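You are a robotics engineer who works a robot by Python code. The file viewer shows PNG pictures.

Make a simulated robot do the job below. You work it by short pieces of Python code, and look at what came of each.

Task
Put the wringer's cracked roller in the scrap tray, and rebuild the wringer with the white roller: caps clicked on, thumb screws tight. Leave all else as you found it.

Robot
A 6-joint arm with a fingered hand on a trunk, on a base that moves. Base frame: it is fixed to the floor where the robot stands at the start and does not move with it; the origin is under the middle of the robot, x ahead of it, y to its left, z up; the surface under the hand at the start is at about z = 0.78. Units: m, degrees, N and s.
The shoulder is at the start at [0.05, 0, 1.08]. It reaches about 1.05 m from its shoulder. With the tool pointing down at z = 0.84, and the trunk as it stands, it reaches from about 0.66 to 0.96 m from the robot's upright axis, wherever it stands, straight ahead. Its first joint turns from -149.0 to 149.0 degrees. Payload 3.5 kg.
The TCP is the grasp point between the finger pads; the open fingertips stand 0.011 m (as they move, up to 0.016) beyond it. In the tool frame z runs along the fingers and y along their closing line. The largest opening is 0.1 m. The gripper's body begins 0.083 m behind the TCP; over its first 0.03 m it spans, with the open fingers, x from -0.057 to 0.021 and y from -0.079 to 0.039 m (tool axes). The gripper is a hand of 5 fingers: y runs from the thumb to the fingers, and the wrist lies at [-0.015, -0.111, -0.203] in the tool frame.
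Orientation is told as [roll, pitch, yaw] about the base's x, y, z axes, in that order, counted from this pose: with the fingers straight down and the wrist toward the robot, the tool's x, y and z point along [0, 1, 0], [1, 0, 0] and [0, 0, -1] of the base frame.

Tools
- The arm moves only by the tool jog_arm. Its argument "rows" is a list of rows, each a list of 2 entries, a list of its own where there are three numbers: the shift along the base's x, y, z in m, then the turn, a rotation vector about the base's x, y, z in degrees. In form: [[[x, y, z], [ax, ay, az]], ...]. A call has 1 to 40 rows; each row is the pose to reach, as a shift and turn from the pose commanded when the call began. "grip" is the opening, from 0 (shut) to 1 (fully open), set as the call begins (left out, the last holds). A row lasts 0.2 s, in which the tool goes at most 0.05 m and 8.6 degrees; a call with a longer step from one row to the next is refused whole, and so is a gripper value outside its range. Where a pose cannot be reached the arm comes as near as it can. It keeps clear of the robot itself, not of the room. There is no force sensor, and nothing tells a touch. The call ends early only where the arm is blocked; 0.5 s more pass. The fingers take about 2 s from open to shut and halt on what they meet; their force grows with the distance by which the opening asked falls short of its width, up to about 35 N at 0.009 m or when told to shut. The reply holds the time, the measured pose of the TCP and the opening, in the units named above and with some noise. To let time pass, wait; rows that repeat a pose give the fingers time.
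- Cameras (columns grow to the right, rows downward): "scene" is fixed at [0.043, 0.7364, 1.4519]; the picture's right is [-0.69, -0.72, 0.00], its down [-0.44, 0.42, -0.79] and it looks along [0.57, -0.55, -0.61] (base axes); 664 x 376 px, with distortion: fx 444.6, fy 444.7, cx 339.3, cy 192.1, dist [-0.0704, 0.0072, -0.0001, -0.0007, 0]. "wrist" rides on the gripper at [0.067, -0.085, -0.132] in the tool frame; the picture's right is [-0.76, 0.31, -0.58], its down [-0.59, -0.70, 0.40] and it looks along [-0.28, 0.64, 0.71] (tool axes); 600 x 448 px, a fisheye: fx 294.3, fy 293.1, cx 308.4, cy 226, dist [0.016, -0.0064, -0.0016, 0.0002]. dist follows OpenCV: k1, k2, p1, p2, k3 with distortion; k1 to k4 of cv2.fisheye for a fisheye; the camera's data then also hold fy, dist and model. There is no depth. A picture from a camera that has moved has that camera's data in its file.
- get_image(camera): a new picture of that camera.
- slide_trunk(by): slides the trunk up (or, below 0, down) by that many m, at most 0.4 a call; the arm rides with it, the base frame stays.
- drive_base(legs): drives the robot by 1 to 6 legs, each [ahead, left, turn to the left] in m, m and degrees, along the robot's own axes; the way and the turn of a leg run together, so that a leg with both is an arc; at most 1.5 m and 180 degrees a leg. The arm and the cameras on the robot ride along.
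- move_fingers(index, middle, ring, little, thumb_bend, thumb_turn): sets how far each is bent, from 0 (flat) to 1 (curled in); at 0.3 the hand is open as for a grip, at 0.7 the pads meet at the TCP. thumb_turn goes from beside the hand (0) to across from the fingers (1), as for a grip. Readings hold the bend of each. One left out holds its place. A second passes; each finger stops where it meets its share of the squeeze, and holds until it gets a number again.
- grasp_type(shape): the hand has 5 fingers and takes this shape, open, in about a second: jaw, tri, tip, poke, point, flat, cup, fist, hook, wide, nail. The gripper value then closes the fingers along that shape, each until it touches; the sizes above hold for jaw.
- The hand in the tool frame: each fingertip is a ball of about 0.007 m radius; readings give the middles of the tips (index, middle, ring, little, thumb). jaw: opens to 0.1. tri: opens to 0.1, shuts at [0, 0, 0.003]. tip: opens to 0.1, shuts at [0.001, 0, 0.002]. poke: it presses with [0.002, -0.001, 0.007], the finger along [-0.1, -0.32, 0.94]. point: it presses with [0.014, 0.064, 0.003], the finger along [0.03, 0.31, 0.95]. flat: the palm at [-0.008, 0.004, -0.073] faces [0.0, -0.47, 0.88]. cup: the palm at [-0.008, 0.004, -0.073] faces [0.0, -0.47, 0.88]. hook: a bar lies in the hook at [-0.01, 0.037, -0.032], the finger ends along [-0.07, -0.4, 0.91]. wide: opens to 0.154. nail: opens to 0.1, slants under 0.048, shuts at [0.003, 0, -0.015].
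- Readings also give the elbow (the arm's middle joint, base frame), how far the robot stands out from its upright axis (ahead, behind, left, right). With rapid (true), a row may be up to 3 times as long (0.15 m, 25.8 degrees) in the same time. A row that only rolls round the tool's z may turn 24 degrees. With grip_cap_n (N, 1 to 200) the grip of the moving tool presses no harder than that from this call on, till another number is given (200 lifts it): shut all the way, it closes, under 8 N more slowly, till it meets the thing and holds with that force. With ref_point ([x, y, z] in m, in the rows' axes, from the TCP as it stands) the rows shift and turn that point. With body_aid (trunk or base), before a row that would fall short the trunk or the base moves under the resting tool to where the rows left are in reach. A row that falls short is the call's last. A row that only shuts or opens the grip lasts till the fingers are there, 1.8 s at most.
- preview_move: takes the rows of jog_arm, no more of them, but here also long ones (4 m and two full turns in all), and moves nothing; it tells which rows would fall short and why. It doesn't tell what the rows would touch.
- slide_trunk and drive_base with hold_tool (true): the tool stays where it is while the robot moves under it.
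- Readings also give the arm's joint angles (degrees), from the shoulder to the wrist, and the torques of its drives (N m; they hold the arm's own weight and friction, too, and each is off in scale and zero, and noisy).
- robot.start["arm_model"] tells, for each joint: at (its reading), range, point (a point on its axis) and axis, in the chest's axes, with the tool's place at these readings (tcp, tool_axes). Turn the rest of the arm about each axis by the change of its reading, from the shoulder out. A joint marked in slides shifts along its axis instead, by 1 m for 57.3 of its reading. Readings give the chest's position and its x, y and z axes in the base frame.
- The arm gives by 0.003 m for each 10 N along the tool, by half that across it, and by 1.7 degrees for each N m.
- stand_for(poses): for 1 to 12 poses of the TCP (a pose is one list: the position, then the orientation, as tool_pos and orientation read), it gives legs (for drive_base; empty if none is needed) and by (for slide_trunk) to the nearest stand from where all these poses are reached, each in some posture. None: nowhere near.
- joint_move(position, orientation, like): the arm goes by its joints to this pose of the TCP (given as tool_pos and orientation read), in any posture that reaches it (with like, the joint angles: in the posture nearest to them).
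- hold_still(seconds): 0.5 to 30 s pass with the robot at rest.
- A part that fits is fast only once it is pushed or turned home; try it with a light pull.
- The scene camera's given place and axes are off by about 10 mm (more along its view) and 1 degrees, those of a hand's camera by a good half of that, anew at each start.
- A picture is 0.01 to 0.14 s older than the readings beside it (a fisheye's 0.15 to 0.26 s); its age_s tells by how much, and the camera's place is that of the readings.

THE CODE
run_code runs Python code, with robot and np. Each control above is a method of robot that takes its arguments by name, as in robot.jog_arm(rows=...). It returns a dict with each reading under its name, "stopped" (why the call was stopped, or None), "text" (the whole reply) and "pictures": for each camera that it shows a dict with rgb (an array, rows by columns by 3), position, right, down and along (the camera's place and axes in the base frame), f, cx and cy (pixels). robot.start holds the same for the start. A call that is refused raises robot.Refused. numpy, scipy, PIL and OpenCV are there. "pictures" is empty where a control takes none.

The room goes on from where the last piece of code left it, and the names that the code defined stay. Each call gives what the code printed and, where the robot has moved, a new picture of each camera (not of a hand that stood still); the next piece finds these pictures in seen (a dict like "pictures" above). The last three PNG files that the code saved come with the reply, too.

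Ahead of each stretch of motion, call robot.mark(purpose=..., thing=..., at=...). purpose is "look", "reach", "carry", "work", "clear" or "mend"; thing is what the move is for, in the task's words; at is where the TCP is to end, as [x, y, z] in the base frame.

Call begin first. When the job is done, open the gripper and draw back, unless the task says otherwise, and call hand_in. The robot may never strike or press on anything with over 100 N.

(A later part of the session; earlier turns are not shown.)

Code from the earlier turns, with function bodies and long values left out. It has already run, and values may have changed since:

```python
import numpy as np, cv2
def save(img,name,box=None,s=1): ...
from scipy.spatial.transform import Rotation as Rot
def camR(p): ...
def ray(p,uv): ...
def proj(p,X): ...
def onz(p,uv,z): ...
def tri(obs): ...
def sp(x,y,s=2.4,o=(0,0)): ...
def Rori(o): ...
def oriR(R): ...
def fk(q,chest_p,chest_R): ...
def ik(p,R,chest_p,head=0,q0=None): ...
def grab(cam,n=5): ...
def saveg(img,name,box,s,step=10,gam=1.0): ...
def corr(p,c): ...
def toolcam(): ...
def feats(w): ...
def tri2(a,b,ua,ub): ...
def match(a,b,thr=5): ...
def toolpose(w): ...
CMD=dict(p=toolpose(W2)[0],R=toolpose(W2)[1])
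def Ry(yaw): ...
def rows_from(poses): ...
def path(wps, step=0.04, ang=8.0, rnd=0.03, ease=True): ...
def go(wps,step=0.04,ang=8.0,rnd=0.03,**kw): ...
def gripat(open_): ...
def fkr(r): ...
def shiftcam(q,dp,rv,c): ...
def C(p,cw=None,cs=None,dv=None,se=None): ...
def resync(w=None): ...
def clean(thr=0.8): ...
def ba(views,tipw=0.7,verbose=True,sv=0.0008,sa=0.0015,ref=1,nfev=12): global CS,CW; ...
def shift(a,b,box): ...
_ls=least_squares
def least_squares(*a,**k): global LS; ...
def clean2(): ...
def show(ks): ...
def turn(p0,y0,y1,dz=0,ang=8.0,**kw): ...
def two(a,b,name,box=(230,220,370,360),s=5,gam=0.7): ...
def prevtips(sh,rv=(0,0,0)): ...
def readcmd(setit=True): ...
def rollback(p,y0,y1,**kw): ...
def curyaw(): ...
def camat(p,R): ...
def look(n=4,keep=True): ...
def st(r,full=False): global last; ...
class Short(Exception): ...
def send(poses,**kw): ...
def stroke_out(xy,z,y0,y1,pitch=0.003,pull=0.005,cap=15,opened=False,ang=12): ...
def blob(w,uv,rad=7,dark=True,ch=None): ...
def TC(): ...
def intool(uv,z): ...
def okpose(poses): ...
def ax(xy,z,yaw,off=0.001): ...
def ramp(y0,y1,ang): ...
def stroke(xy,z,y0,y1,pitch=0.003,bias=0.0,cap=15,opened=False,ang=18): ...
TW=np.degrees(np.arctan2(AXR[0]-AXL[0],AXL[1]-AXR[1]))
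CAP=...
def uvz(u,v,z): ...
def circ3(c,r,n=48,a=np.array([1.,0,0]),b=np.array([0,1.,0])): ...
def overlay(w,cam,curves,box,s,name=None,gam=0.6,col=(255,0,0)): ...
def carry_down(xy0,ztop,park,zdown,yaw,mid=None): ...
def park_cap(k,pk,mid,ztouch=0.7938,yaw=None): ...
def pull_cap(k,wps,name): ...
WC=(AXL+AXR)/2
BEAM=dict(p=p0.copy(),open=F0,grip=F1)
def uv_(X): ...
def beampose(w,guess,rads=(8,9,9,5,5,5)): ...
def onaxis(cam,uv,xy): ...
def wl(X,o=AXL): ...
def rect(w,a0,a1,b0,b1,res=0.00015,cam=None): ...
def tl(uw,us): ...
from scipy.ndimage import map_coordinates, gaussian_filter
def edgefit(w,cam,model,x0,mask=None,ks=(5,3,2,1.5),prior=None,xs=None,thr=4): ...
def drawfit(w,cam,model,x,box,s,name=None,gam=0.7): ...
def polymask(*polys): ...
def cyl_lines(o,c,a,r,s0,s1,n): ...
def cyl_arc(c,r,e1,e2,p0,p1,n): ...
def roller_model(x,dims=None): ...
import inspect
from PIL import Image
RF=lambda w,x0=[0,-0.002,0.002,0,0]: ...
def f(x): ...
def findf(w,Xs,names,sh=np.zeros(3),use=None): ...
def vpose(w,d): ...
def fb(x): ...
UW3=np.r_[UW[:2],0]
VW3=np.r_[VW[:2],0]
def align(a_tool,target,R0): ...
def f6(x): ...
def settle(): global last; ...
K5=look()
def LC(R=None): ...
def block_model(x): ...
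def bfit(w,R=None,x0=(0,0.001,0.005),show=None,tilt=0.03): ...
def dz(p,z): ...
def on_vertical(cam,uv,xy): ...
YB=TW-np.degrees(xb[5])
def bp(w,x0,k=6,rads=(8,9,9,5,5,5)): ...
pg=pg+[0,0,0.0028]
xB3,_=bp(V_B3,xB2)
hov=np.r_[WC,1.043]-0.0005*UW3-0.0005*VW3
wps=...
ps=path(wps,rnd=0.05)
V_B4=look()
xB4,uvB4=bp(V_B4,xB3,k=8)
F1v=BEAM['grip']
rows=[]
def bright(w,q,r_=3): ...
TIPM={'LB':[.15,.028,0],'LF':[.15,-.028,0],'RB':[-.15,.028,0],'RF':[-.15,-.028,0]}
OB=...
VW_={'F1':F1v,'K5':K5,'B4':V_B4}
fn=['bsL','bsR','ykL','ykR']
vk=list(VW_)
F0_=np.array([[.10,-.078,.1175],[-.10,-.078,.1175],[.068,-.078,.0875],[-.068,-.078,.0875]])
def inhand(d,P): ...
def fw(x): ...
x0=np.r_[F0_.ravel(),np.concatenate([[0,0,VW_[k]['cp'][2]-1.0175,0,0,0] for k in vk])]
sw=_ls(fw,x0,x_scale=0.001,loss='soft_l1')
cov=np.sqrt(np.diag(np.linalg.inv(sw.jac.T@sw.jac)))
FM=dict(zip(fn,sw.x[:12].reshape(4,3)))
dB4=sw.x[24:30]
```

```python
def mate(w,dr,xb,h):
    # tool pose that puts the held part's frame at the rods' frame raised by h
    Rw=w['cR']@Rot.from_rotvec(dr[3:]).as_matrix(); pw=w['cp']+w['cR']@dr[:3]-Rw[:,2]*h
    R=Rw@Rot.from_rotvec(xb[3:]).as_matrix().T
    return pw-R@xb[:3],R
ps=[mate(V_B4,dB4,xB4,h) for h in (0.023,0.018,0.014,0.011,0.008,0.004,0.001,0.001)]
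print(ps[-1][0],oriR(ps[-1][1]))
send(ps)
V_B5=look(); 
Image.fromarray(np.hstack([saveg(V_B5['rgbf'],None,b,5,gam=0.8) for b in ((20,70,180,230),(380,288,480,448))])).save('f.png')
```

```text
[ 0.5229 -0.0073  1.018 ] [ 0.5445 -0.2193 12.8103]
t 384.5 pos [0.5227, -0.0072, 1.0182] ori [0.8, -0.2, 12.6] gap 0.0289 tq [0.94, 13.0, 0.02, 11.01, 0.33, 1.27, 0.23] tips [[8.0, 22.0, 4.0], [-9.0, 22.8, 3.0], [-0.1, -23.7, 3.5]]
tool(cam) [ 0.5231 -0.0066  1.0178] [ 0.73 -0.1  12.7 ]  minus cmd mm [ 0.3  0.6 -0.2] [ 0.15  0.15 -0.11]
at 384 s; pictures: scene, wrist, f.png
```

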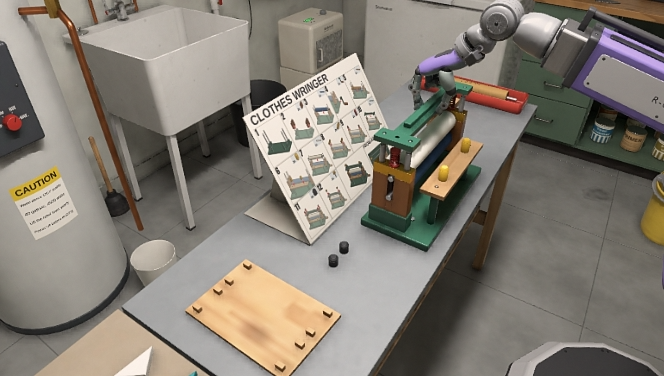

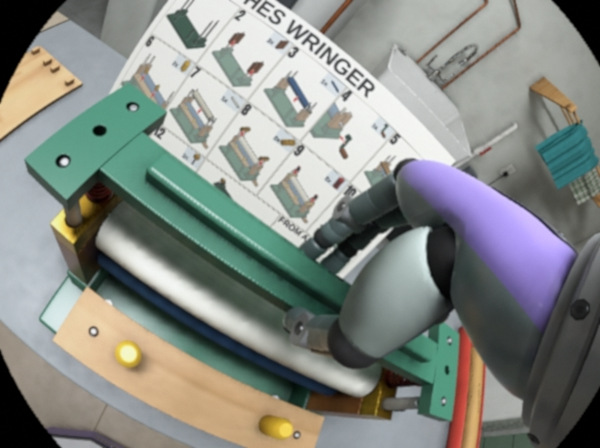

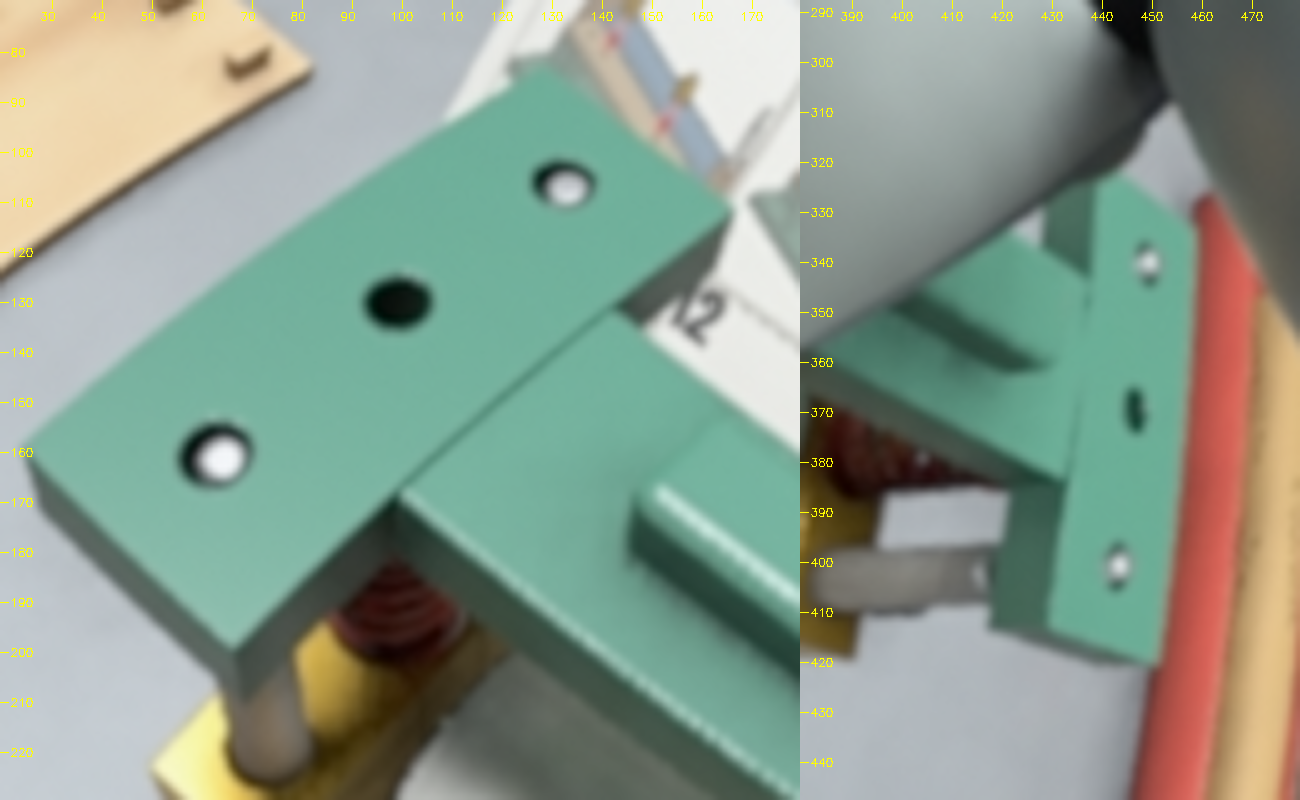

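```python
ps=[mate(V_B4,dB4,xB4,h) for h in (-0.002,-0.007,-0.011,-0.0135,-0.015,-0.015)]
ps=[(p-0.0004*VW3,R) for p,R in ps]
send(ps)
robot.mark(purpose='clear',thing='beam',at=list(ps[-1][0]+[0,0,0.05]))
send([ps[-1]],grip=0.52)
V_B6=look()
Image.fromarray(np.vstack([np.hstack([saveg(w['rgbf'],None,b,4,gam=0.8) for b in ((20,60,180,220),(360,288,490,448))]) for w in (F1v,V_B6)])).save('f.png')
for k in CAP:
    for n,v in CAP[k].items():
        if isinstance(v,dict) and 'cp' in v: print(k,n,v['cp'],np.round(oriR(v['cR']),2),v['tp'],v['r']['finger_gap'],v['r']['chest position'][2])
        elif not isinstance(v,dict): print(k,n,v)
```

```text
t 385.7 pos [0.5228, -0.0077, 1.004] ori [0.8, -0.3, 12.6] gap 0.0294 tq [0.47, 10.81, 0.61, 7.39, 0.33, 0.63, 0.18] tips [[8.0, 22.0, 4.0], [-9.0, 22.8, 3.0], [-0.1, -23.7, 3.5]]
t 387.5 pos [0.5222, -0.0073, 1.0027] ori [0.8, -0.3, 12.6] gap 0.0537 tq [0.5, 9.73, 0.95, 6.59, 0.14, 0.65, 0.1] tips [[9.6, 33.1, 3.5], [-8.7, 33.1, 3.9], [0.3, -34.0, 3.2]]
tool(cam) [ 0.5219 -0.006   1.0021] [ 0.76 -0.26 12.64]  minus cmd mm [-1.   1.7  0.1] [ 0.22  0.01 -0.17]
RB xy [ 0.584  -0.1472]
RB grip [ 0.584  -0.1472  1.03  ] [ 0.    0.   13.03] [ 0.5842 -0.146   1.0298] 0.0125 1.21
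RB park [ 0.6173 -0.3188]
RB rel [ 0.6173 -0.3188  0.7935] [ 0.    0.   13.03] [ 0.6168 -0.3176  0.7945] 0.0399 1.21
RB open [ 0.584  -0.1472  1.018 ] [ 0.    0.   13.03] [ 0.5831 -0.1468  1.0196] 0.0439 1.21
RF xy [ 0.5294 -0.1598]
RF grip [ 0.5294 -0.1598  1.0298] [ 0.    0.   13.03] [ 0.5285 -0.1606  1.0292] 0.0144 1.21
RF open [ 0.5294 -0.1598  1.0178] [ 0.    0.   13.03] [ 0.5295 -0.1608  1.0173] 0.0398 1.2099
RF park [ 0.6279 -0.3625]
RF yaw 13.033184412100573
RF rel [ 0.6279 -0.3625  0.7938] [ 0.    0.   13.03] [ 0.6281 -0.3621  0.7935] 0.0415 1.21
LB xy [0.5162 0.1457]
LB open [0.5162 0.1457 1.018 ] [ 0.    0.   13.03] [0.5171 0.1463 1.0163] 0.0415 1.2098
LB grip [0.5162 0.1457 1.03  ] [ 0.    0.   13.03] [0.5169 0.1458 1.0292] 0.0105 1.2098
LB park [0.5077 0.2617]
LB yaw 13.033184412100573
LB rel [0.5077 0.2617 0.7938] [ 0.    0.   13.03] [0.508  0.263  0.7939] 0.039 1.2098
LF xy [0.4616 0.1331]
LF open [0.4616 0.1331 1.018 ] [ 0.    0.   13.03] [0.4635 0.1342 1.0176] 0.0393 1.2098
LF grip [0.4616 0.1331 1.03  ] [ 0.    0.   13.03] [0.4622 0.1342 1.029 ] 0.01 1.2098
LF park [0.4976 0.3035]
LF yaw 13.033184412100573
LF rel [0.4976 0.3035 0.7938] [ 0.    0.   13.03] [0.4978 0.3027 0.7935] 0.0402 1.2098
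at 387 s; pictures: scene, wrist, f.png
```

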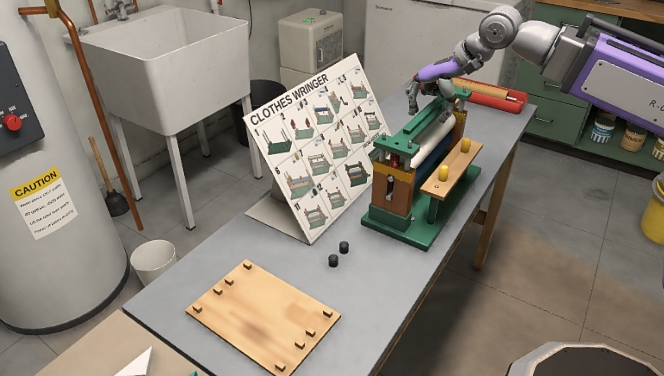

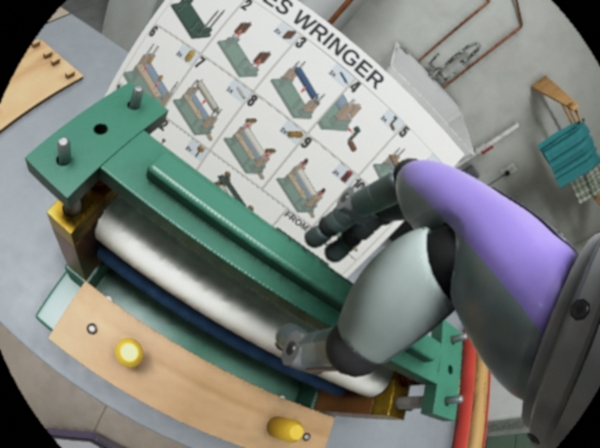

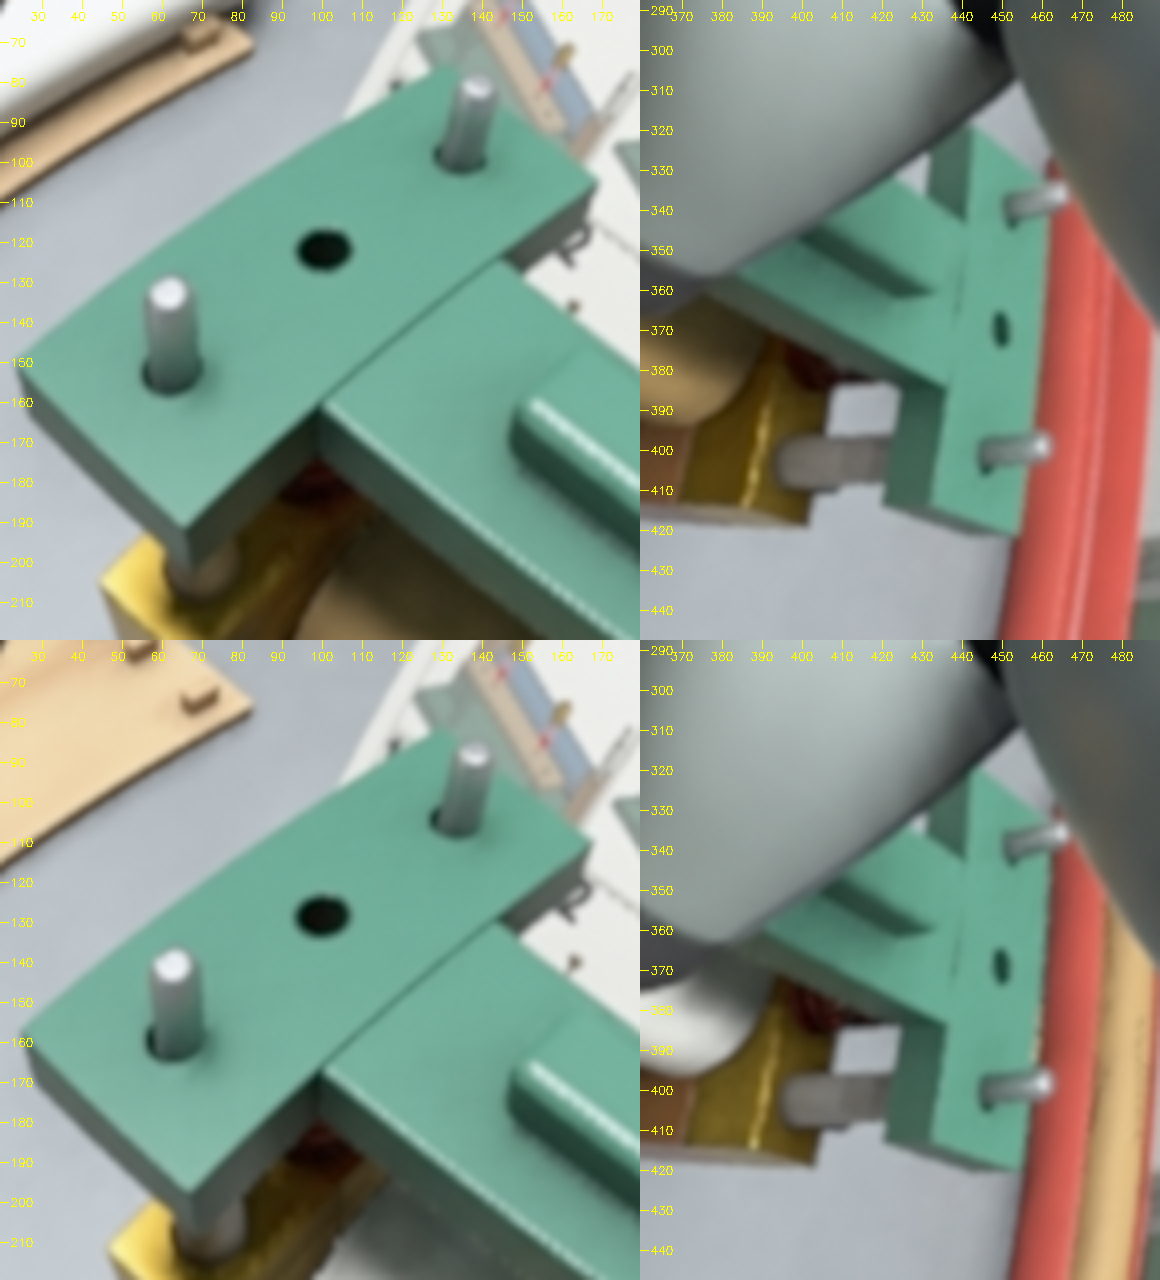

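```python
z0=last['chest position'][2]; p0=CMD['p'].copy()
r=robot.slide_trunk(by=0.108); st(r)
print(z0,r['chest position'],r['robot x, y, heading'])
CMD['p']=p0+[0,0,r['chest position'][2]-z0]
readcmd(False)
Image.fromarray(np.vstack([np.hstack([saveg(CAP[k][n]['rgbf'],None,(275,240,365,340),4.4,gam=0.6) for k in ('RB','RF','LB','LF')]) for n in ('open','grip','rel')])).save('f.png')
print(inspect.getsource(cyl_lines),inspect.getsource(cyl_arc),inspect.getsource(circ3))
```

```text
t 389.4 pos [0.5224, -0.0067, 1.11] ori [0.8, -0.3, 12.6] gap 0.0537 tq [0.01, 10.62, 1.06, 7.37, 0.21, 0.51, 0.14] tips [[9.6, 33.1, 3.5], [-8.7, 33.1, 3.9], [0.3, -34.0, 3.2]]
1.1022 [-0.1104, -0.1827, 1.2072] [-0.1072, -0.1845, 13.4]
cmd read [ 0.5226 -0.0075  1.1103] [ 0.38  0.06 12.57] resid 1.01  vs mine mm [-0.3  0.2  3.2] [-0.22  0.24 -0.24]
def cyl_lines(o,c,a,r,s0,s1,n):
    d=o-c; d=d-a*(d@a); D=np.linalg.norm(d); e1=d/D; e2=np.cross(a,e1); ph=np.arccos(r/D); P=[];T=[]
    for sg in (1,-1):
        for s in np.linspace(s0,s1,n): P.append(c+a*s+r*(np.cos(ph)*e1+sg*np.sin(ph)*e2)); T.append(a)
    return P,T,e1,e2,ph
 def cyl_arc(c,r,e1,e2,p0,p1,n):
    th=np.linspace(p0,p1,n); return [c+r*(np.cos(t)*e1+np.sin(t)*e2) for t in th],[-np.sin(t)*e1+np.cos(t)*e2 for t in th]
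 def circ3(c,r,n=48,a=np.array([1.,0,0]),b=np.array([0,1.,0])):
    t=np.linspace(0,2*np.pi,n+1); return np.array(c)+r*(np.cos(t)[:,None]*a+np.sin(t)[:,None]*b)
at 389 s; pictures: scene, wrist, f.png
```

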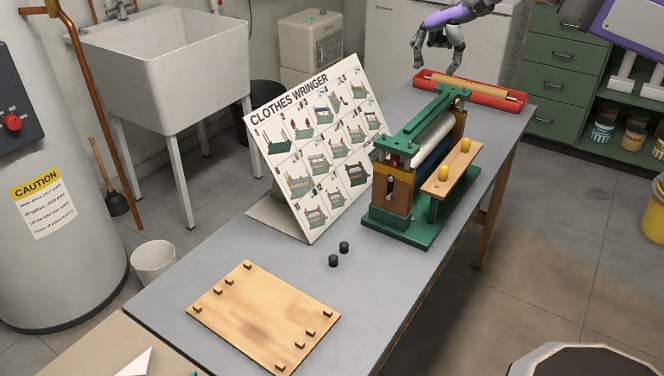

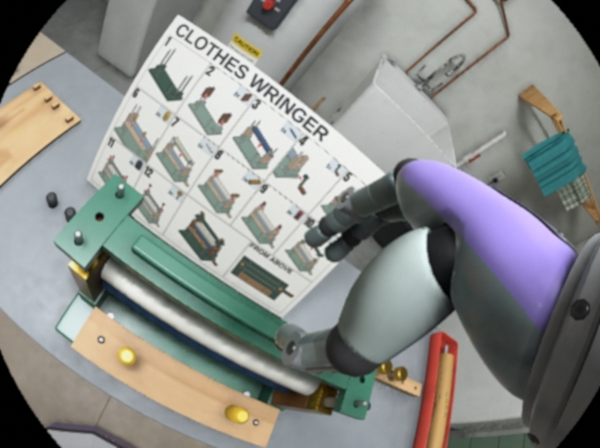

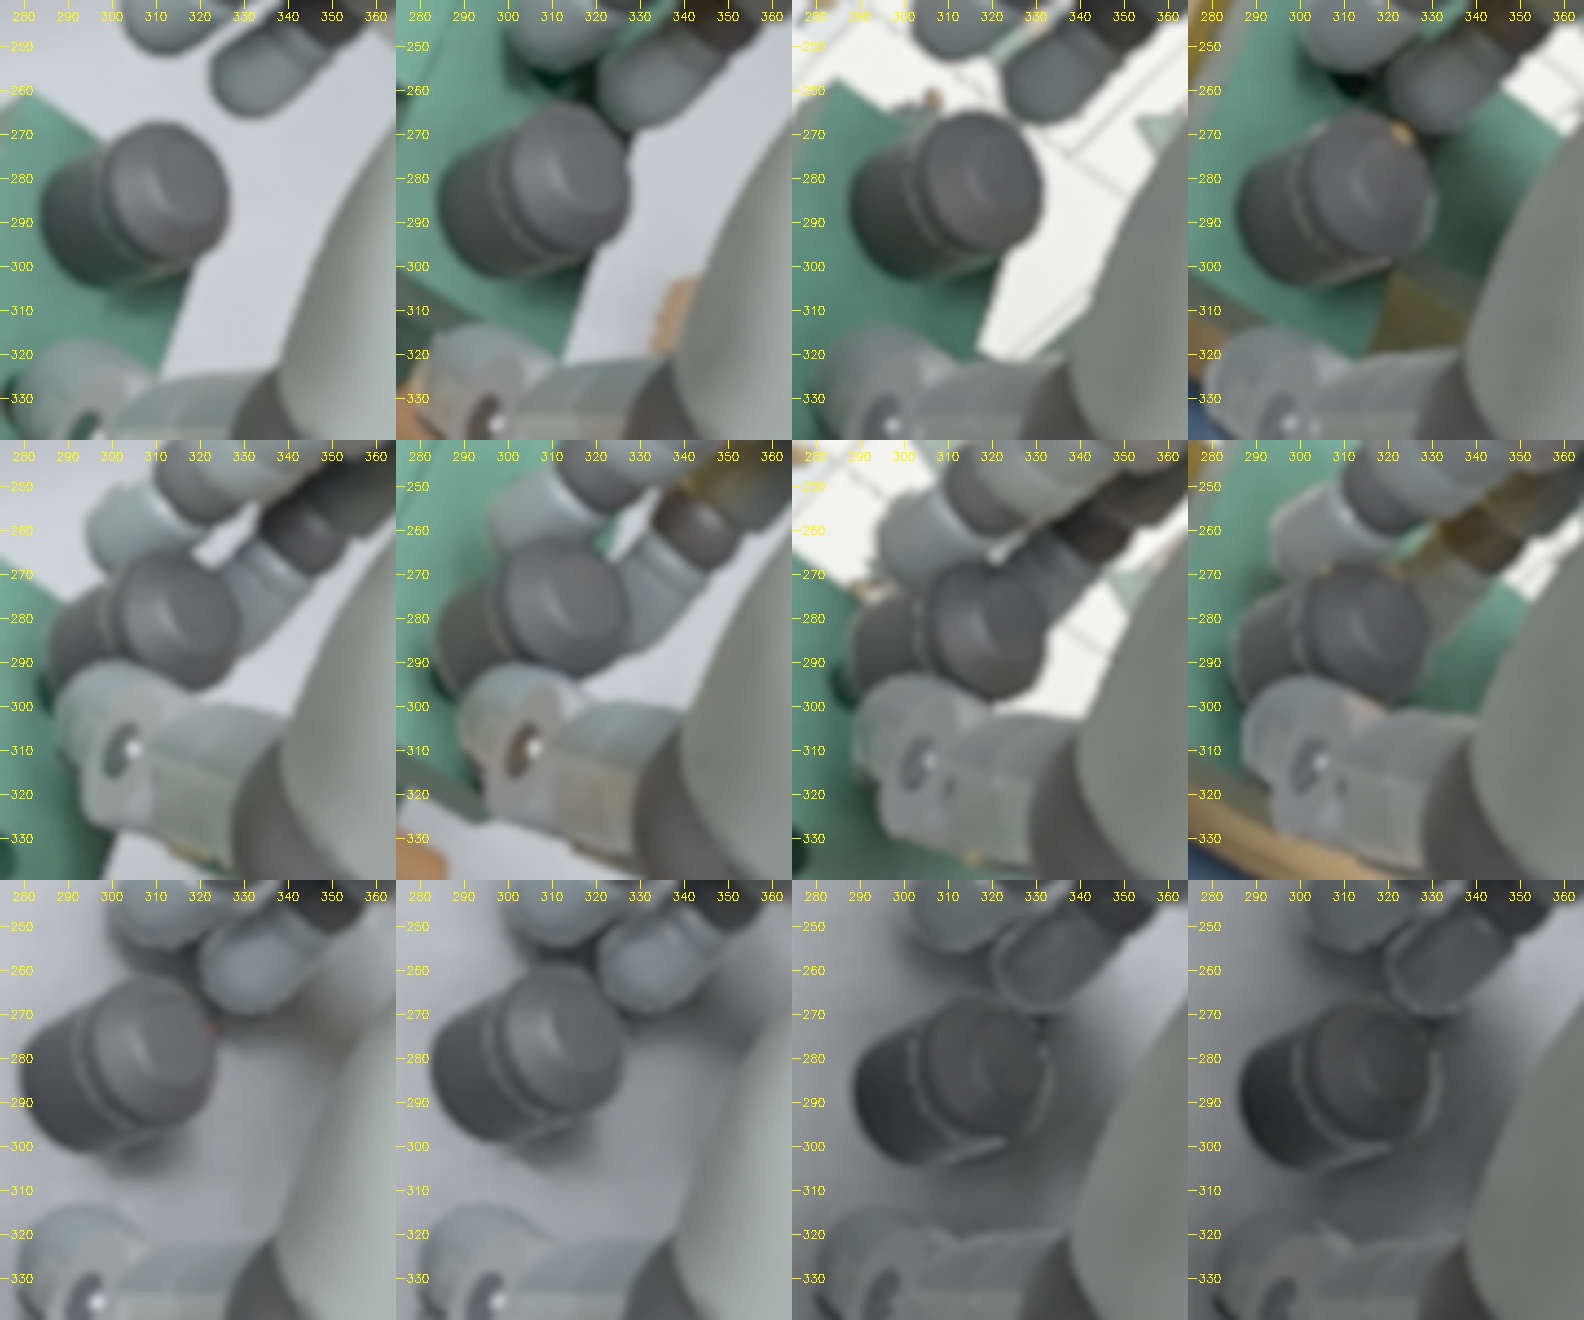

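```python
CMD['p']=p0+[0,0,0.108]
def cap_model(x):
    r,h1,rt,H=x[5:9]; o=TC()['position']; c=x[:3]; a=np.array([x[3],x[4],-1.]); a/=np.linalg.norm(a)
    P,T,e1,e2,ph=cyl_lines(o,c,a,r,0.0015,0.010,7)
    p_,t_,_,_,_=cyl_lines(o,c,a,r,0.0165,h1-0.0005,2); P+=p_;T+=t_
    p_,t_=cyl_arc(c,r,e1,e2,-ph*0.95,ph*0.95,18); P+=p_;T+=t_
    for s0,s1 in ((ph*1.05,ph*1.05+0.7),(-ph*1.05-0.7,-ph*1.05)):
        p_,t_=cyl_arc(c+a*h1,r,e1,e2,s0,s1,4); P+=p_;T+=t_
    p_,t_=cyl_arc(c+a*h1,r,e1,e2,-ph*0.8,ph*0.8,10); P+=p_;T+=t_
    p_,t_=cyl_arc(c+a*H,rt,e1,e2,np.pi-0.7,np.pi+0.7,7); P+=p_;T+=t_
    return np.array(P),np.array(T)
xsc=np.array([1e-3]*3+[.02]*2+[1e-3]*4)
ims=[]
for k in ('RB','RF','LB','LF'):
    w=CAP[k]['open']
    x=edgefit(w,TC(),cap_model,[0.001,0,0.0145,0,0,0.0095,0.0185,0.0058,0.023],None,ks=(4,3,2,1.5),xs=xsc,prior=[.003,.003,.001,.003,.003,.001,.002,.002,.002],thr=2)
    print(k,np.round(x[:3]*1000,2),np.round(x[3:5],3),np.round(x[5:]*1000,2),round(edgefit.info[2],2))
    ims.append(drawfit(w,TC(),cap_model,x,(278,255,338,315),7.5,gam=0.55))
Image.fromarray(np.hstack(ims)).save('f.png')
```

```text
RB [ 0.96 -1.1  14.6 ] [0.001 0.   ] [ 9.47 18.24  6.99 21.22] 0.11
RF [ 1.25  0.51 14.47] [0. 0.] [ 9.72 18.79  6.58 22.46] 0.09
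LB [-1.    1.5  14.34] [0. 0.] [ 9.7  19.    7.09 21.86] 0.11
LF [-0.51  0.24 14.38] [0.001 0.001] [10.09 18.89 11.5  17.01] 0.22
at 389 s; pictures: f.png
```

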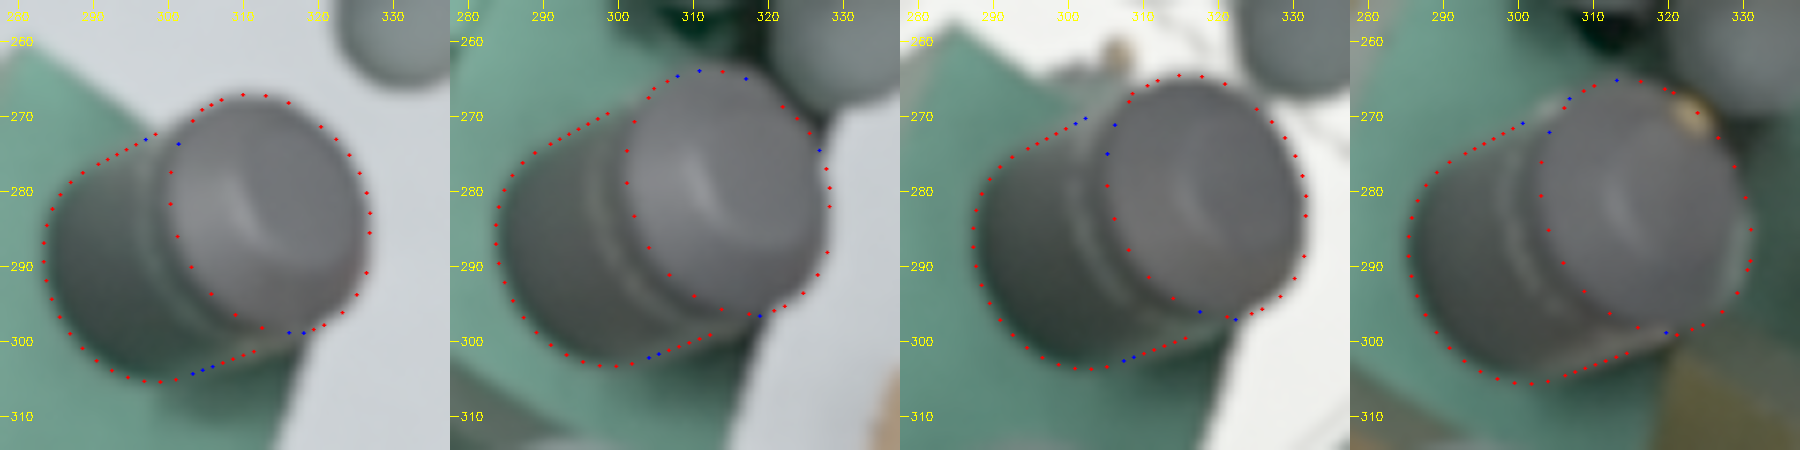

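```python
def cfit(w,x0=(0,0,0.0135),tilt=0.003,zs=0.001,mask=None,rng=0.004,name='f.png',ax0=(0,0)):
    img=gaussian_filter(255*(np.clip(w['rgbf'],0,255)/255)**0.6,(0.7,0.7,0))
    G=np.sqrt(sum(np.gradient(img[...,c])[0]**2+np.gradient(img[...,c])[1]**2 for c in range(3)))
    best=None; dims=[0.00965,0.0188,0.0069,0.022]
    for du in np.arange(-rng,rng+1e-4,.0005):
        for dv in np.arange(-rng,rng+1e-4,.0005):
            x=np.r_[x0[0]+du,x0[1]+dv,x0[2],ax0,dims]; uv=proj(TC(),cap_model(x)[0]); g=np.sqrt(map_coordinates(G,[uv[:,1],uv[:,0]],order=1))
            sc=g.sum() if mask is None else g[mask(uv)].mean()
            if best is None or sc>best[0]: best=(sc,x)
    x=edgefit(w,TC(),cap_model,best[1],mask,ks=(2.5,2,1.5,1.5),xs=xsc,prior=[.003,.003,zs,tilt,tilt,.00005,.00005,.00005,.00005],thr=1.5)
    print('cap bottom in tool mm',np.round(x[:3]*1000,2),'tilt deg',np.round(np.degrees(x[3:5]),1),'res',round(edgefit.info[2],2),'n',edgefit.info[0].sum(),'sd',np.round(edgefit.sd[:3]*1000,2),np.round(np.degrees(edgefit.sd[3:5]),1))
    cfit.im=drawfit(w,TC(),cap_model,x,(265,245,355,335),8,gam=0.55)
    if name: Image.fromarray(cfit.im).save(name)
    return x
for k in CAP:
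    print(k,end=' '); x=cfit(CAP[k]['rel'],(0,0,0.0128),name=None); w=CAP[k]['rel']; CAP[k]['stand']=w['cp']+w['cR']@x[:3]
k='LB'
pg=dz(CAP[k]['stand'],0.7945)-0.0008*UW3-0.001*VW3
robot.mark(purpose='reach',thing='cap',at=list(pg))
wps=[(uvz(0.52,0.05,1.085),TW,0.045),(pg+[0,0,0.235],TW,0.04),(pg+[0,0,0.06],TW,0.042),(pg,TW,0.02)]
ps=path(wps,rnd=0.06); print([uv_(p).tolist() for p,R in ps]); ok=okpose(ps); print(ok)
if ok[0]:
    send(ps+[ps[-1]]*2,grip=0.42)
    V_C0=look(); xC=cfit(V_C0)
```

```text
RB cap bottom in tool mm [ 5.14 -1.19 12.83] tilt deg [0.1 0. ] res 0.1 n 54 sd [0.26 0.35 0.57] [0.2 0.2]
RF cap bottom in tool mm [ 4.07  1.09 12.26] tilt deg [0. 0.] res 0.12 n 55 sd [0.33 0.46 0.75] [0.2 0.2]
LB cap bottom in tool mm [-1.03  0.13 12.31] tilt deg [0.1 0. ] res 0.12 n 47 sd [0.35 0.48 0.79] [0.2 0.2]
LF cap bottom in tool mm [-1.37  1.05 16.37] tilt deg [-0.  0.] res 0.15 n 47 sd [0.4  0.51 0.84] [0.2 0.2]
[[0.5081, -0.1085, 1.107], [0.5114, -0.0644, 1.1009], [0.5147, -0.0204, 1.0948], [0.5186, 0.0232, 1.0878], [0.5265, 0.0614, 1.0746], [0.538, 0.0936, 1.0558], [0.5486, 0.1191, 1.0316], [0.5538, 0.1318, 0.9982], [0.5543, 0.133, 0.9573], [0.5543, 0.133, 0.9157], [0.5543, 0.133, 0.8741], [0.5543, 0.133, 0.844], [0.5543, 0.133, 0.8242], [0.5543, 0.133, 0.8044], [0.5543, 0.133, 0.7945]]
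(True, 'every row is in reach')
t 392.9 pos [0.5064, 0.2598, 0.7943] ori [0.0, 0.0, 13.0] gap 0.0426 tq [0.41, 12.47, 1.1, -13.52, -0.12, 0.5, 0.18] tips [[9.6, 27.5, 4.5], [-9.1, 27.8, 4.5], [0.2, -28.7, 3.0]]
tool(cam) [0.508  0.2596 0.7936] [-0.15 -0.24 12.92]  minus cmd mm [ 0.5  0.  -0.9] [-0.09 -0.26 -0.12]
cap bottom in tool mm [ 1.11  0.79 13.62] tilt deg [0.  0.1] res 0.09 n 48 sd [0.31 0.42 0.7 ] [0.2 0.2]
at 393 s; pictures: scene, wrist, f.png
```

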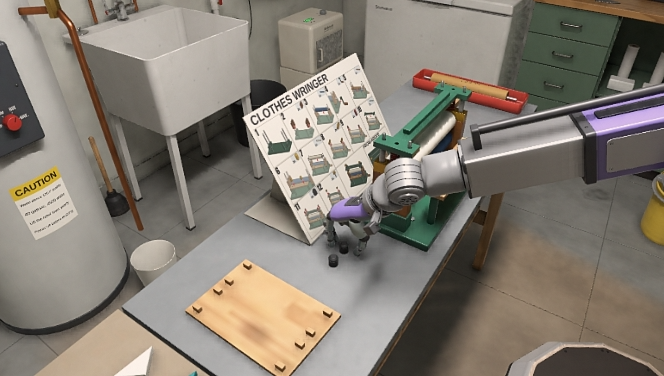

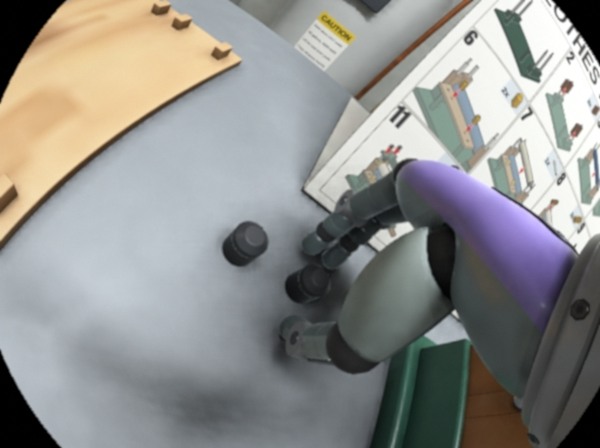

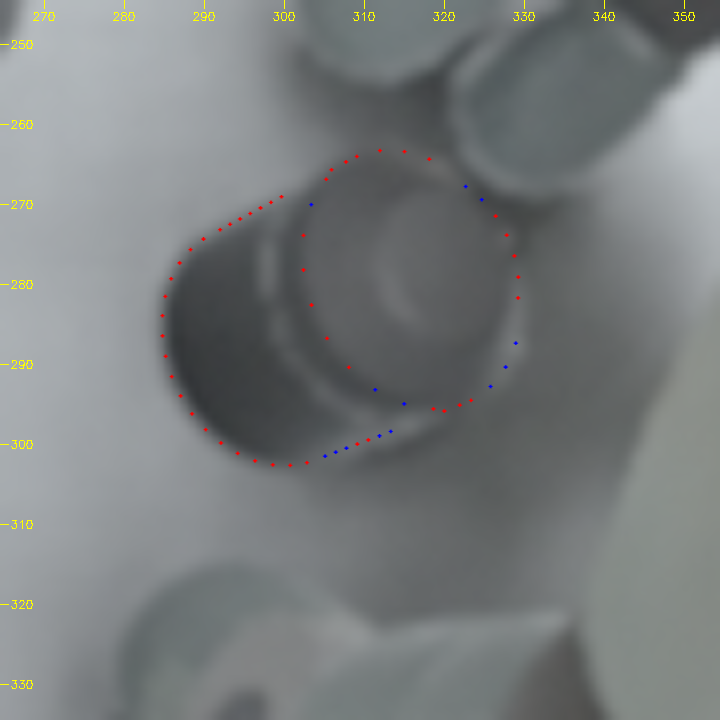

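```python
pg=pg+CMD['R']@np.array([xC[0]-0.0002,xC[1]+0.0005,0])
send([(pg,CMD['R'])]*2,grip=0.0,grip_cap_n=8)
send([(pg,CMD['R'])],grip=0.0)
V_C1=look()
def gm(uv): return ~((uv[:,1]>289.5)&(uv[:,0]>287)&(uv[:,0]<318))
xC1=cfit(V_C1,tilt=0.05,mask=gm,rng=0.002)
# rods in the present command frame
RODS={}
for n,P in TIPM.items():
    RODS[n]=V_B4['cp']+V_B4['cR']@inhand(dB4,P)[0]; print(n,RODS[n],CAP[n]['xy'])
```

```text
t 393.8 pos [0.5088, 0.2608, 0.7957] ori [0.0, 0.0, 13.0] gap 0.0258 tq [0.38, 11.99, 1.15, -12.01, -0.14, 0.41, 0.24] tips [[8.5, 18.9, 3.6], [-9.2, 18.2, 3.7], [-0.6, -20.5, 2.7]]
t 394.6 pos [0.5088, 0.2608, 0.7958] ori [0.0, 0.0, 13.0] gap 0.0145 tq [0.21, 12.23, 1.35, -12.63, -0.08, 0.58, 0.16] tips [[7.8, 12.6, 3.3], [-9.6, 12.4, 4.5], [0.1, -16.8, 3.0]]
tool(cam) [0.51   0.2603 0.7943] [-0.16 -0.19 12.94]  minus cmd mm [ 1.4 -0.5 -0.2] [-0.11 -0.22 -0.1 ]
cap bottom in tool mm [ 0.34 -1.9  13.44] tilt deg [0.3 0.2] res 0.17 n 37 sd [0.34 0.49 0.78] [0.6 0.9]
LB [0.5159 0.1453 1.0159] [0.5162 0.1457]
LF [0.4613 0.1329 1.016 ] [0.4616 0.1331]
RB [ 0.5824 -0.1473  1.017 ] [ 0.584  -0.1472]
RF [ 0.5278 -0.1597  1.0171] [ 0.5294 -0.1598]
at 395 s; pictures: scene, wrist, f.png
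```

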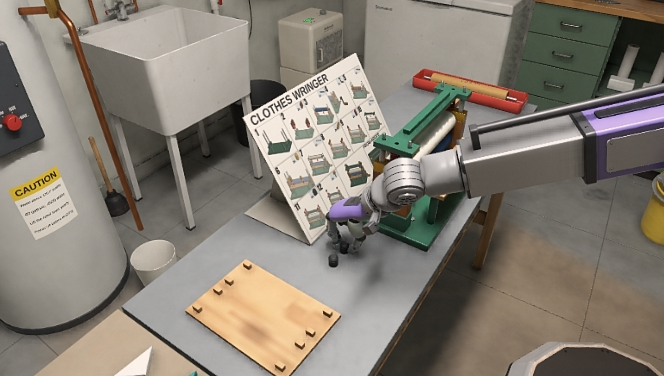

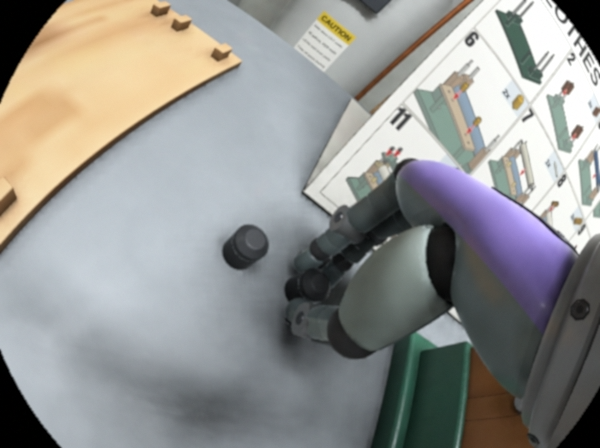

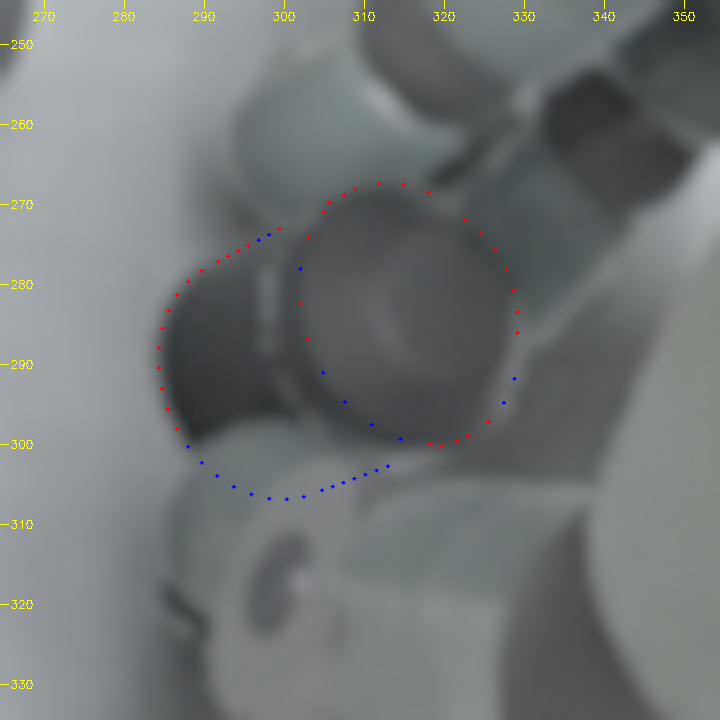

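```python
for h in (0.0235,0.03,0.035,0.04): print(h,np.round(proj(TC(),np.array([[0,-0.002,h]]))[0],1))
hov=dz(RODS[k]-CMD['R']@np.array([xC1[0],xC1[1],0]),1.053)
robot.mark(purpose='carry',thing='cap',at=list(dz(hov,1.018)))
wps=[(pg+[0,0,0.05],TW,0.03),(dz(pg,1.0)-0.01*VW3,TW,0.042),(hov+0.035*VW3+[0,0,0.016],TW,0.035),(hov,TW,0.02)]
ps=path(wps,rnd=0.05); print([uv_(p).tolist() for p,R in ps])
send(ps+[ps[-1]]*2)
V_C2=look(); xC2=cfit(V_C2,xC1[:3],tilt=0.05,mask=gm,rng=0.002,name=None)
Image.fromarray(np.hstack([cfit.im,saveg(V_C2['rgbf'],None,(200,220,380,400),4,gam=0.7)])).save('f.png')
```

```text
0.0235 [289.7 295.7]
0.03 [284.4 297.9]
0.035 [280.6 299.5]
0.04 [277.  301.1]
[[0.5556, 0.1339, 0.8083], [0.5556, 0.1337, 0.836], [0.5556, 0.1322, 0.8712], [0.5556, 0.1297, 0.9099], [0.5555, 0.1272, 0.9485], [0.5545, 0.1211, 0.9854], [0.5512, 0.1069, 1.014], [0.546, 0.0863, 1.0374], [0.5403, 0.0638, 1.0595], [0.5379, 0.0446, 1.0638], [0.5376, 0.0279, 1.0568], [0.5375, 0.0195, 1.053]]
t 398.3 pos [0.5162, 0.1462, 1.0539] ori [0.0, 0.0, 13.0] gap 0.0108 tq [0.77, 11.13, 0.89, 2.61, 0.0, 0.7, 0.14] tips [[8.5, 11.6, 3.3], [-9.0, 11.7, 3.8], [0.0, -15.6, 3.5]]
tool(cam) [0.5182 0.1478 1.0521] [-0.1  -0.17 12.98]  minus cmd mm [ 0.3  2.4 -0.9] [-0.06 -0.18 -0.05]
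cap bottom in tool mm [ 0.53 -1.45 12.31] tilt deg [ 3.8 -2.1] res 0.15 n 38 sd [0.44 0.66 0.98] [0.8 1.3]
at 398 s; pictures: scene, wrist, f.png
```

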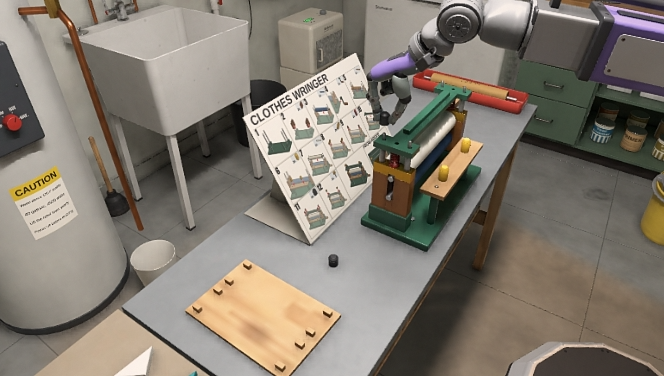

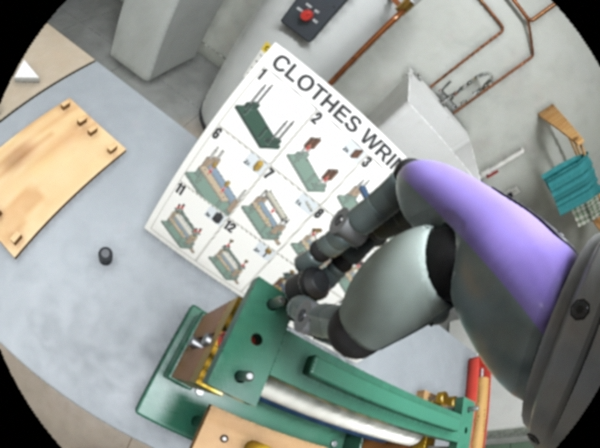

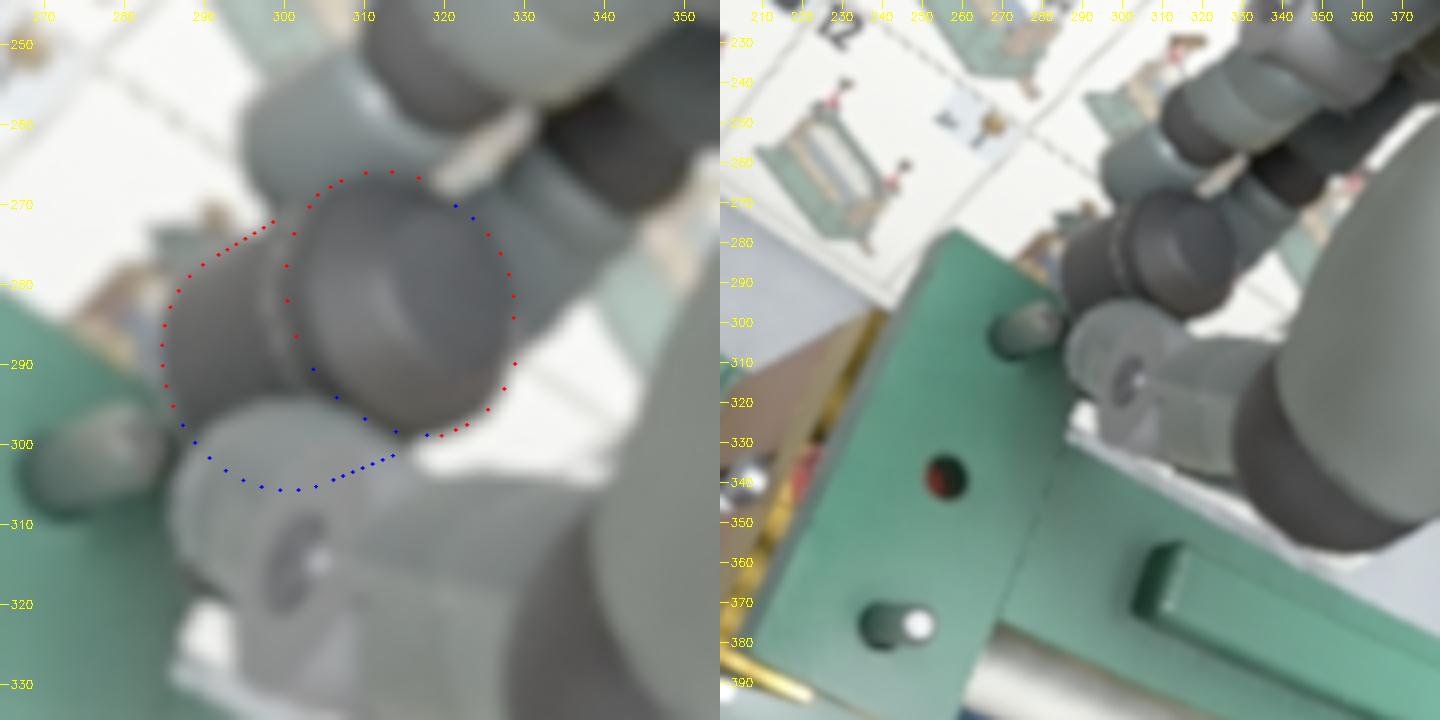

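```python
WM={n:np.array(P,float) for n,P in TIPM.items()}; WM.update(FM)
# screw holes of the beam as it now lies, from the last view of it
ob={'LF':bright(V_B6,(63,141),6),'LB':(138.3,88.6),'RF':bright(V_B6,(460.3,398.3)),'RB':(464.6,335.4),'bsL':bright(V_B6,(91.5,328)),'bsR':bright(V_B6,(306,436.5)),'ykL':bright(V_B6,(128,352),10),'ykR':bright(V_B6,(296,432),8)}
def wnom(w):
    c=np.mean(list(RODS.values()),0); Rw=Ry(12.85)
    return np.r_[w['cR'].T@(c-w['cp']),Rot.from_matrix(w['cR'].T@Rw).as_rotvec()]
def wfit(w,ob,sig=None):
    d0=wnom(w)
    def f(d): return np.r_[np.concatenate([(proj(TC(),inhand(d,WM[n]))[0]-np.array(q))/(sig or {}).get(n,0.25) for n,q in ob.items()]),(d[3:]-d0[3:])/np.radians([0.25,0.25,0.4])]
    s=_ls(f,d0,x_scale=0.001,loss='soft_l1'); print('wringer res px',np.round(s.fun[:-3]*0.25,1),'rot',np.round(np.degrees(s.x[3:]),2)); return s.x
dB6=wfit(V_B6,ob)
for n,q,r_ in (('hL',(100,128.5),9),('hR',(449.8,369),5)):
    q=blob(V_B6,q,r_)[0]; Rm=Rot.from_rotvec(dB6[3:]).as_matrix(); o=Rm.T@(TC()['position']-dB6[:3]); d=Rm.T@ray(TC(),q); WM[n]=o+d*(0.014-o[2])/d[2]; print(n,np.round(WM[n]*1000,2))
def wguess(w): 
    d=wnom(w); return {n:np.round(proj(TC(),inhand(d,P))[0],1).tolist() for n,P in WM.items()}
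print(wguess(V_C2))
Image.fromarray(np.hstack([saveg(V_C2['rgbf'],None,b,6,gam=0.8) for b in ((210,285,300,448),(420,385,510,448))][:1])).save('f.png')
ob={'LF':bright(V_C2,(248.7,375.3),6),'hL':blob(V_C2,(255.7,338.5),8)[0],'bsL':bright(V_C2,(225,438))}
dC2=wfit(V_C2,ob); print({n:np.round(inhand(dC2,WM[n])[0]*1000,2) for n in ('LB','LF')}, proj(TC(),inhand(dC2,WM['LB'])))
Image.fromarray(saveg(V_C2['rgbf'],None,(420,385,510,448),8,gam=0.8)).save('g.png')
```

```text
wringer res px [ 0.3  0.1 -0.2 -0.3 -0.  -0.3 -0.   0.4  0.  -0.   0.1  0.1 -0.1  0.  -0.   0. ] rot [ 0.15 -0.87 -0.26]
hL [150.67  -0.29  14.  ]
hR [-152.02   -0.12   14.  ]
{'LB': [279.0, 299.8], 'LF': [246.2, 375.5], 'RB': [476.5, 408.5], 'RF': [470.7, 451.0], 'bsL': [222.5, 438.6], 'bsR': [364.0, 476.5], 'ykL': [265.4, 456.2], 'ykR': [364.6, 478.5], 'hL': [253.0, 337.9], 'hR': [464.7, 430.4]}
wringer res px [ 0.1  0.  -0.2 -0.   0.   0. ] rot [-0.07  0.02  0.83]
{'LB': array([-2.95, -0.99, 38.04]), 'LF': array([ -2.14, -56.98,  38.11])} [[282.3296 301.4379]]
at 398 s; pictures: f.png, g.png
```

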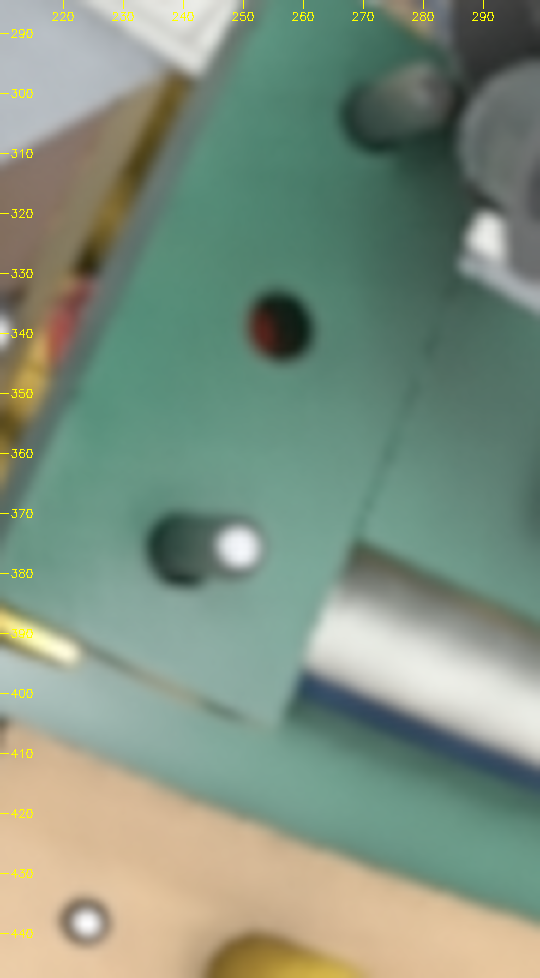

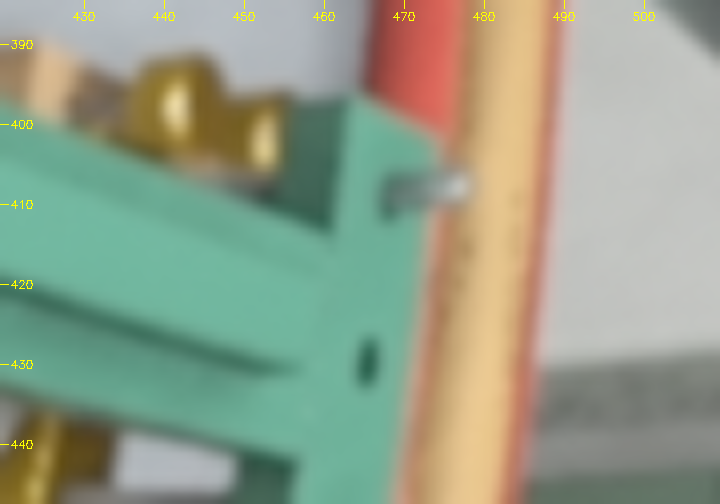

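```python
for n,q,r_ in (('hL',(100,128.5),9),('hR',(449.8,369),5)):
    q=blob(V_B6,q,r_)[0]; Rm=Rot.from_rotvec(dB6[3:]).as_matrix(); o=Rm.T@(TC()['position']-dB6[:3]); d=Rm.T@ray(TC(),q); WM[n]=o+d*(0.0132-o[2])/d[2]; print(n,np.round(WM[n]*1000,2))
ob={'LF':bright(V_C2,(248.7,375.3),6),'hL':blob(V_C2,(255.7,338.5),8)[0],'bsL':bright(V_C2,(225,438)),'RB':(476.5,407.8),'hR':blob(V_C2,(465.4,429.6),4)[0],'LB':(281.3,299.3)}
dC2=wfit(V_C2,ob,{'LB':0.6}); print({n:np.round(inhand(dC2,WM[n])[0]*1000,2) for n in ('LB','LF')}, proj(TC(),inhand(dC2,WM['LB'])))
for z in (0.036,0.037,0.038): print(z,np.round(intool((281.3,299.3),z)*1000,2),np.round(intool(ob['LF'],z)*1000,2))
# cap again with the depth tied to the grip
for zs in (0.0003,0.001): x=cfit(V_C2,(0.0003,-0.0015,0.0133),tilt=0.08,zs=zs,mask=gm,rng=0.002,name=None)
Image.fromarray(np.hstack([saveg(w['rgbf'],None,(275,255,340,315),12,gam=0.55) for w in (V_C1,V_C2)])).save('f.png')
```

```text
hL [150.17  -0.82  13.2 ]
hR [-150.7    -0.64   13.2 ]
wringer res px [-0.1 -0.1 -0.   0.   0.   0.1  0.4  0.  -0.3 -0.1  0.2  0.2] rot [-0.02  0.23  0.07]
{'LB': array([-1.01, -1.41, 35.58]), 'LF': array([ -0.94, -57.41,  35.6 ])} [[281.6847 299.7673]]
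0.036 [-0.79 -1.06 36.  ] [ -1.18 -57.38  36.  ]
0.037 [-1.21 -0.55 37.  ] [ -1.59 -57.21  37.  ]
0.038 [-1.62 -0.04 38.  ] [ -2.01 -57.03  38.  ]
cap bottom in tool mm [ 0.16 -0.93 13.17] tilt deg [ 3.5 -1.9] res 0.2 n 38 sd [0.26 0.39 0.39] [0.8 1.3]
cap bottom in tool mm [ 0.54 -1.44 12.25] tilt deg [ 3.9 -2.3] res 0.17 n 38 sd [0.44 0.66 0.98] [0.7 1.3]
at 398 s; pictures: f.png
```

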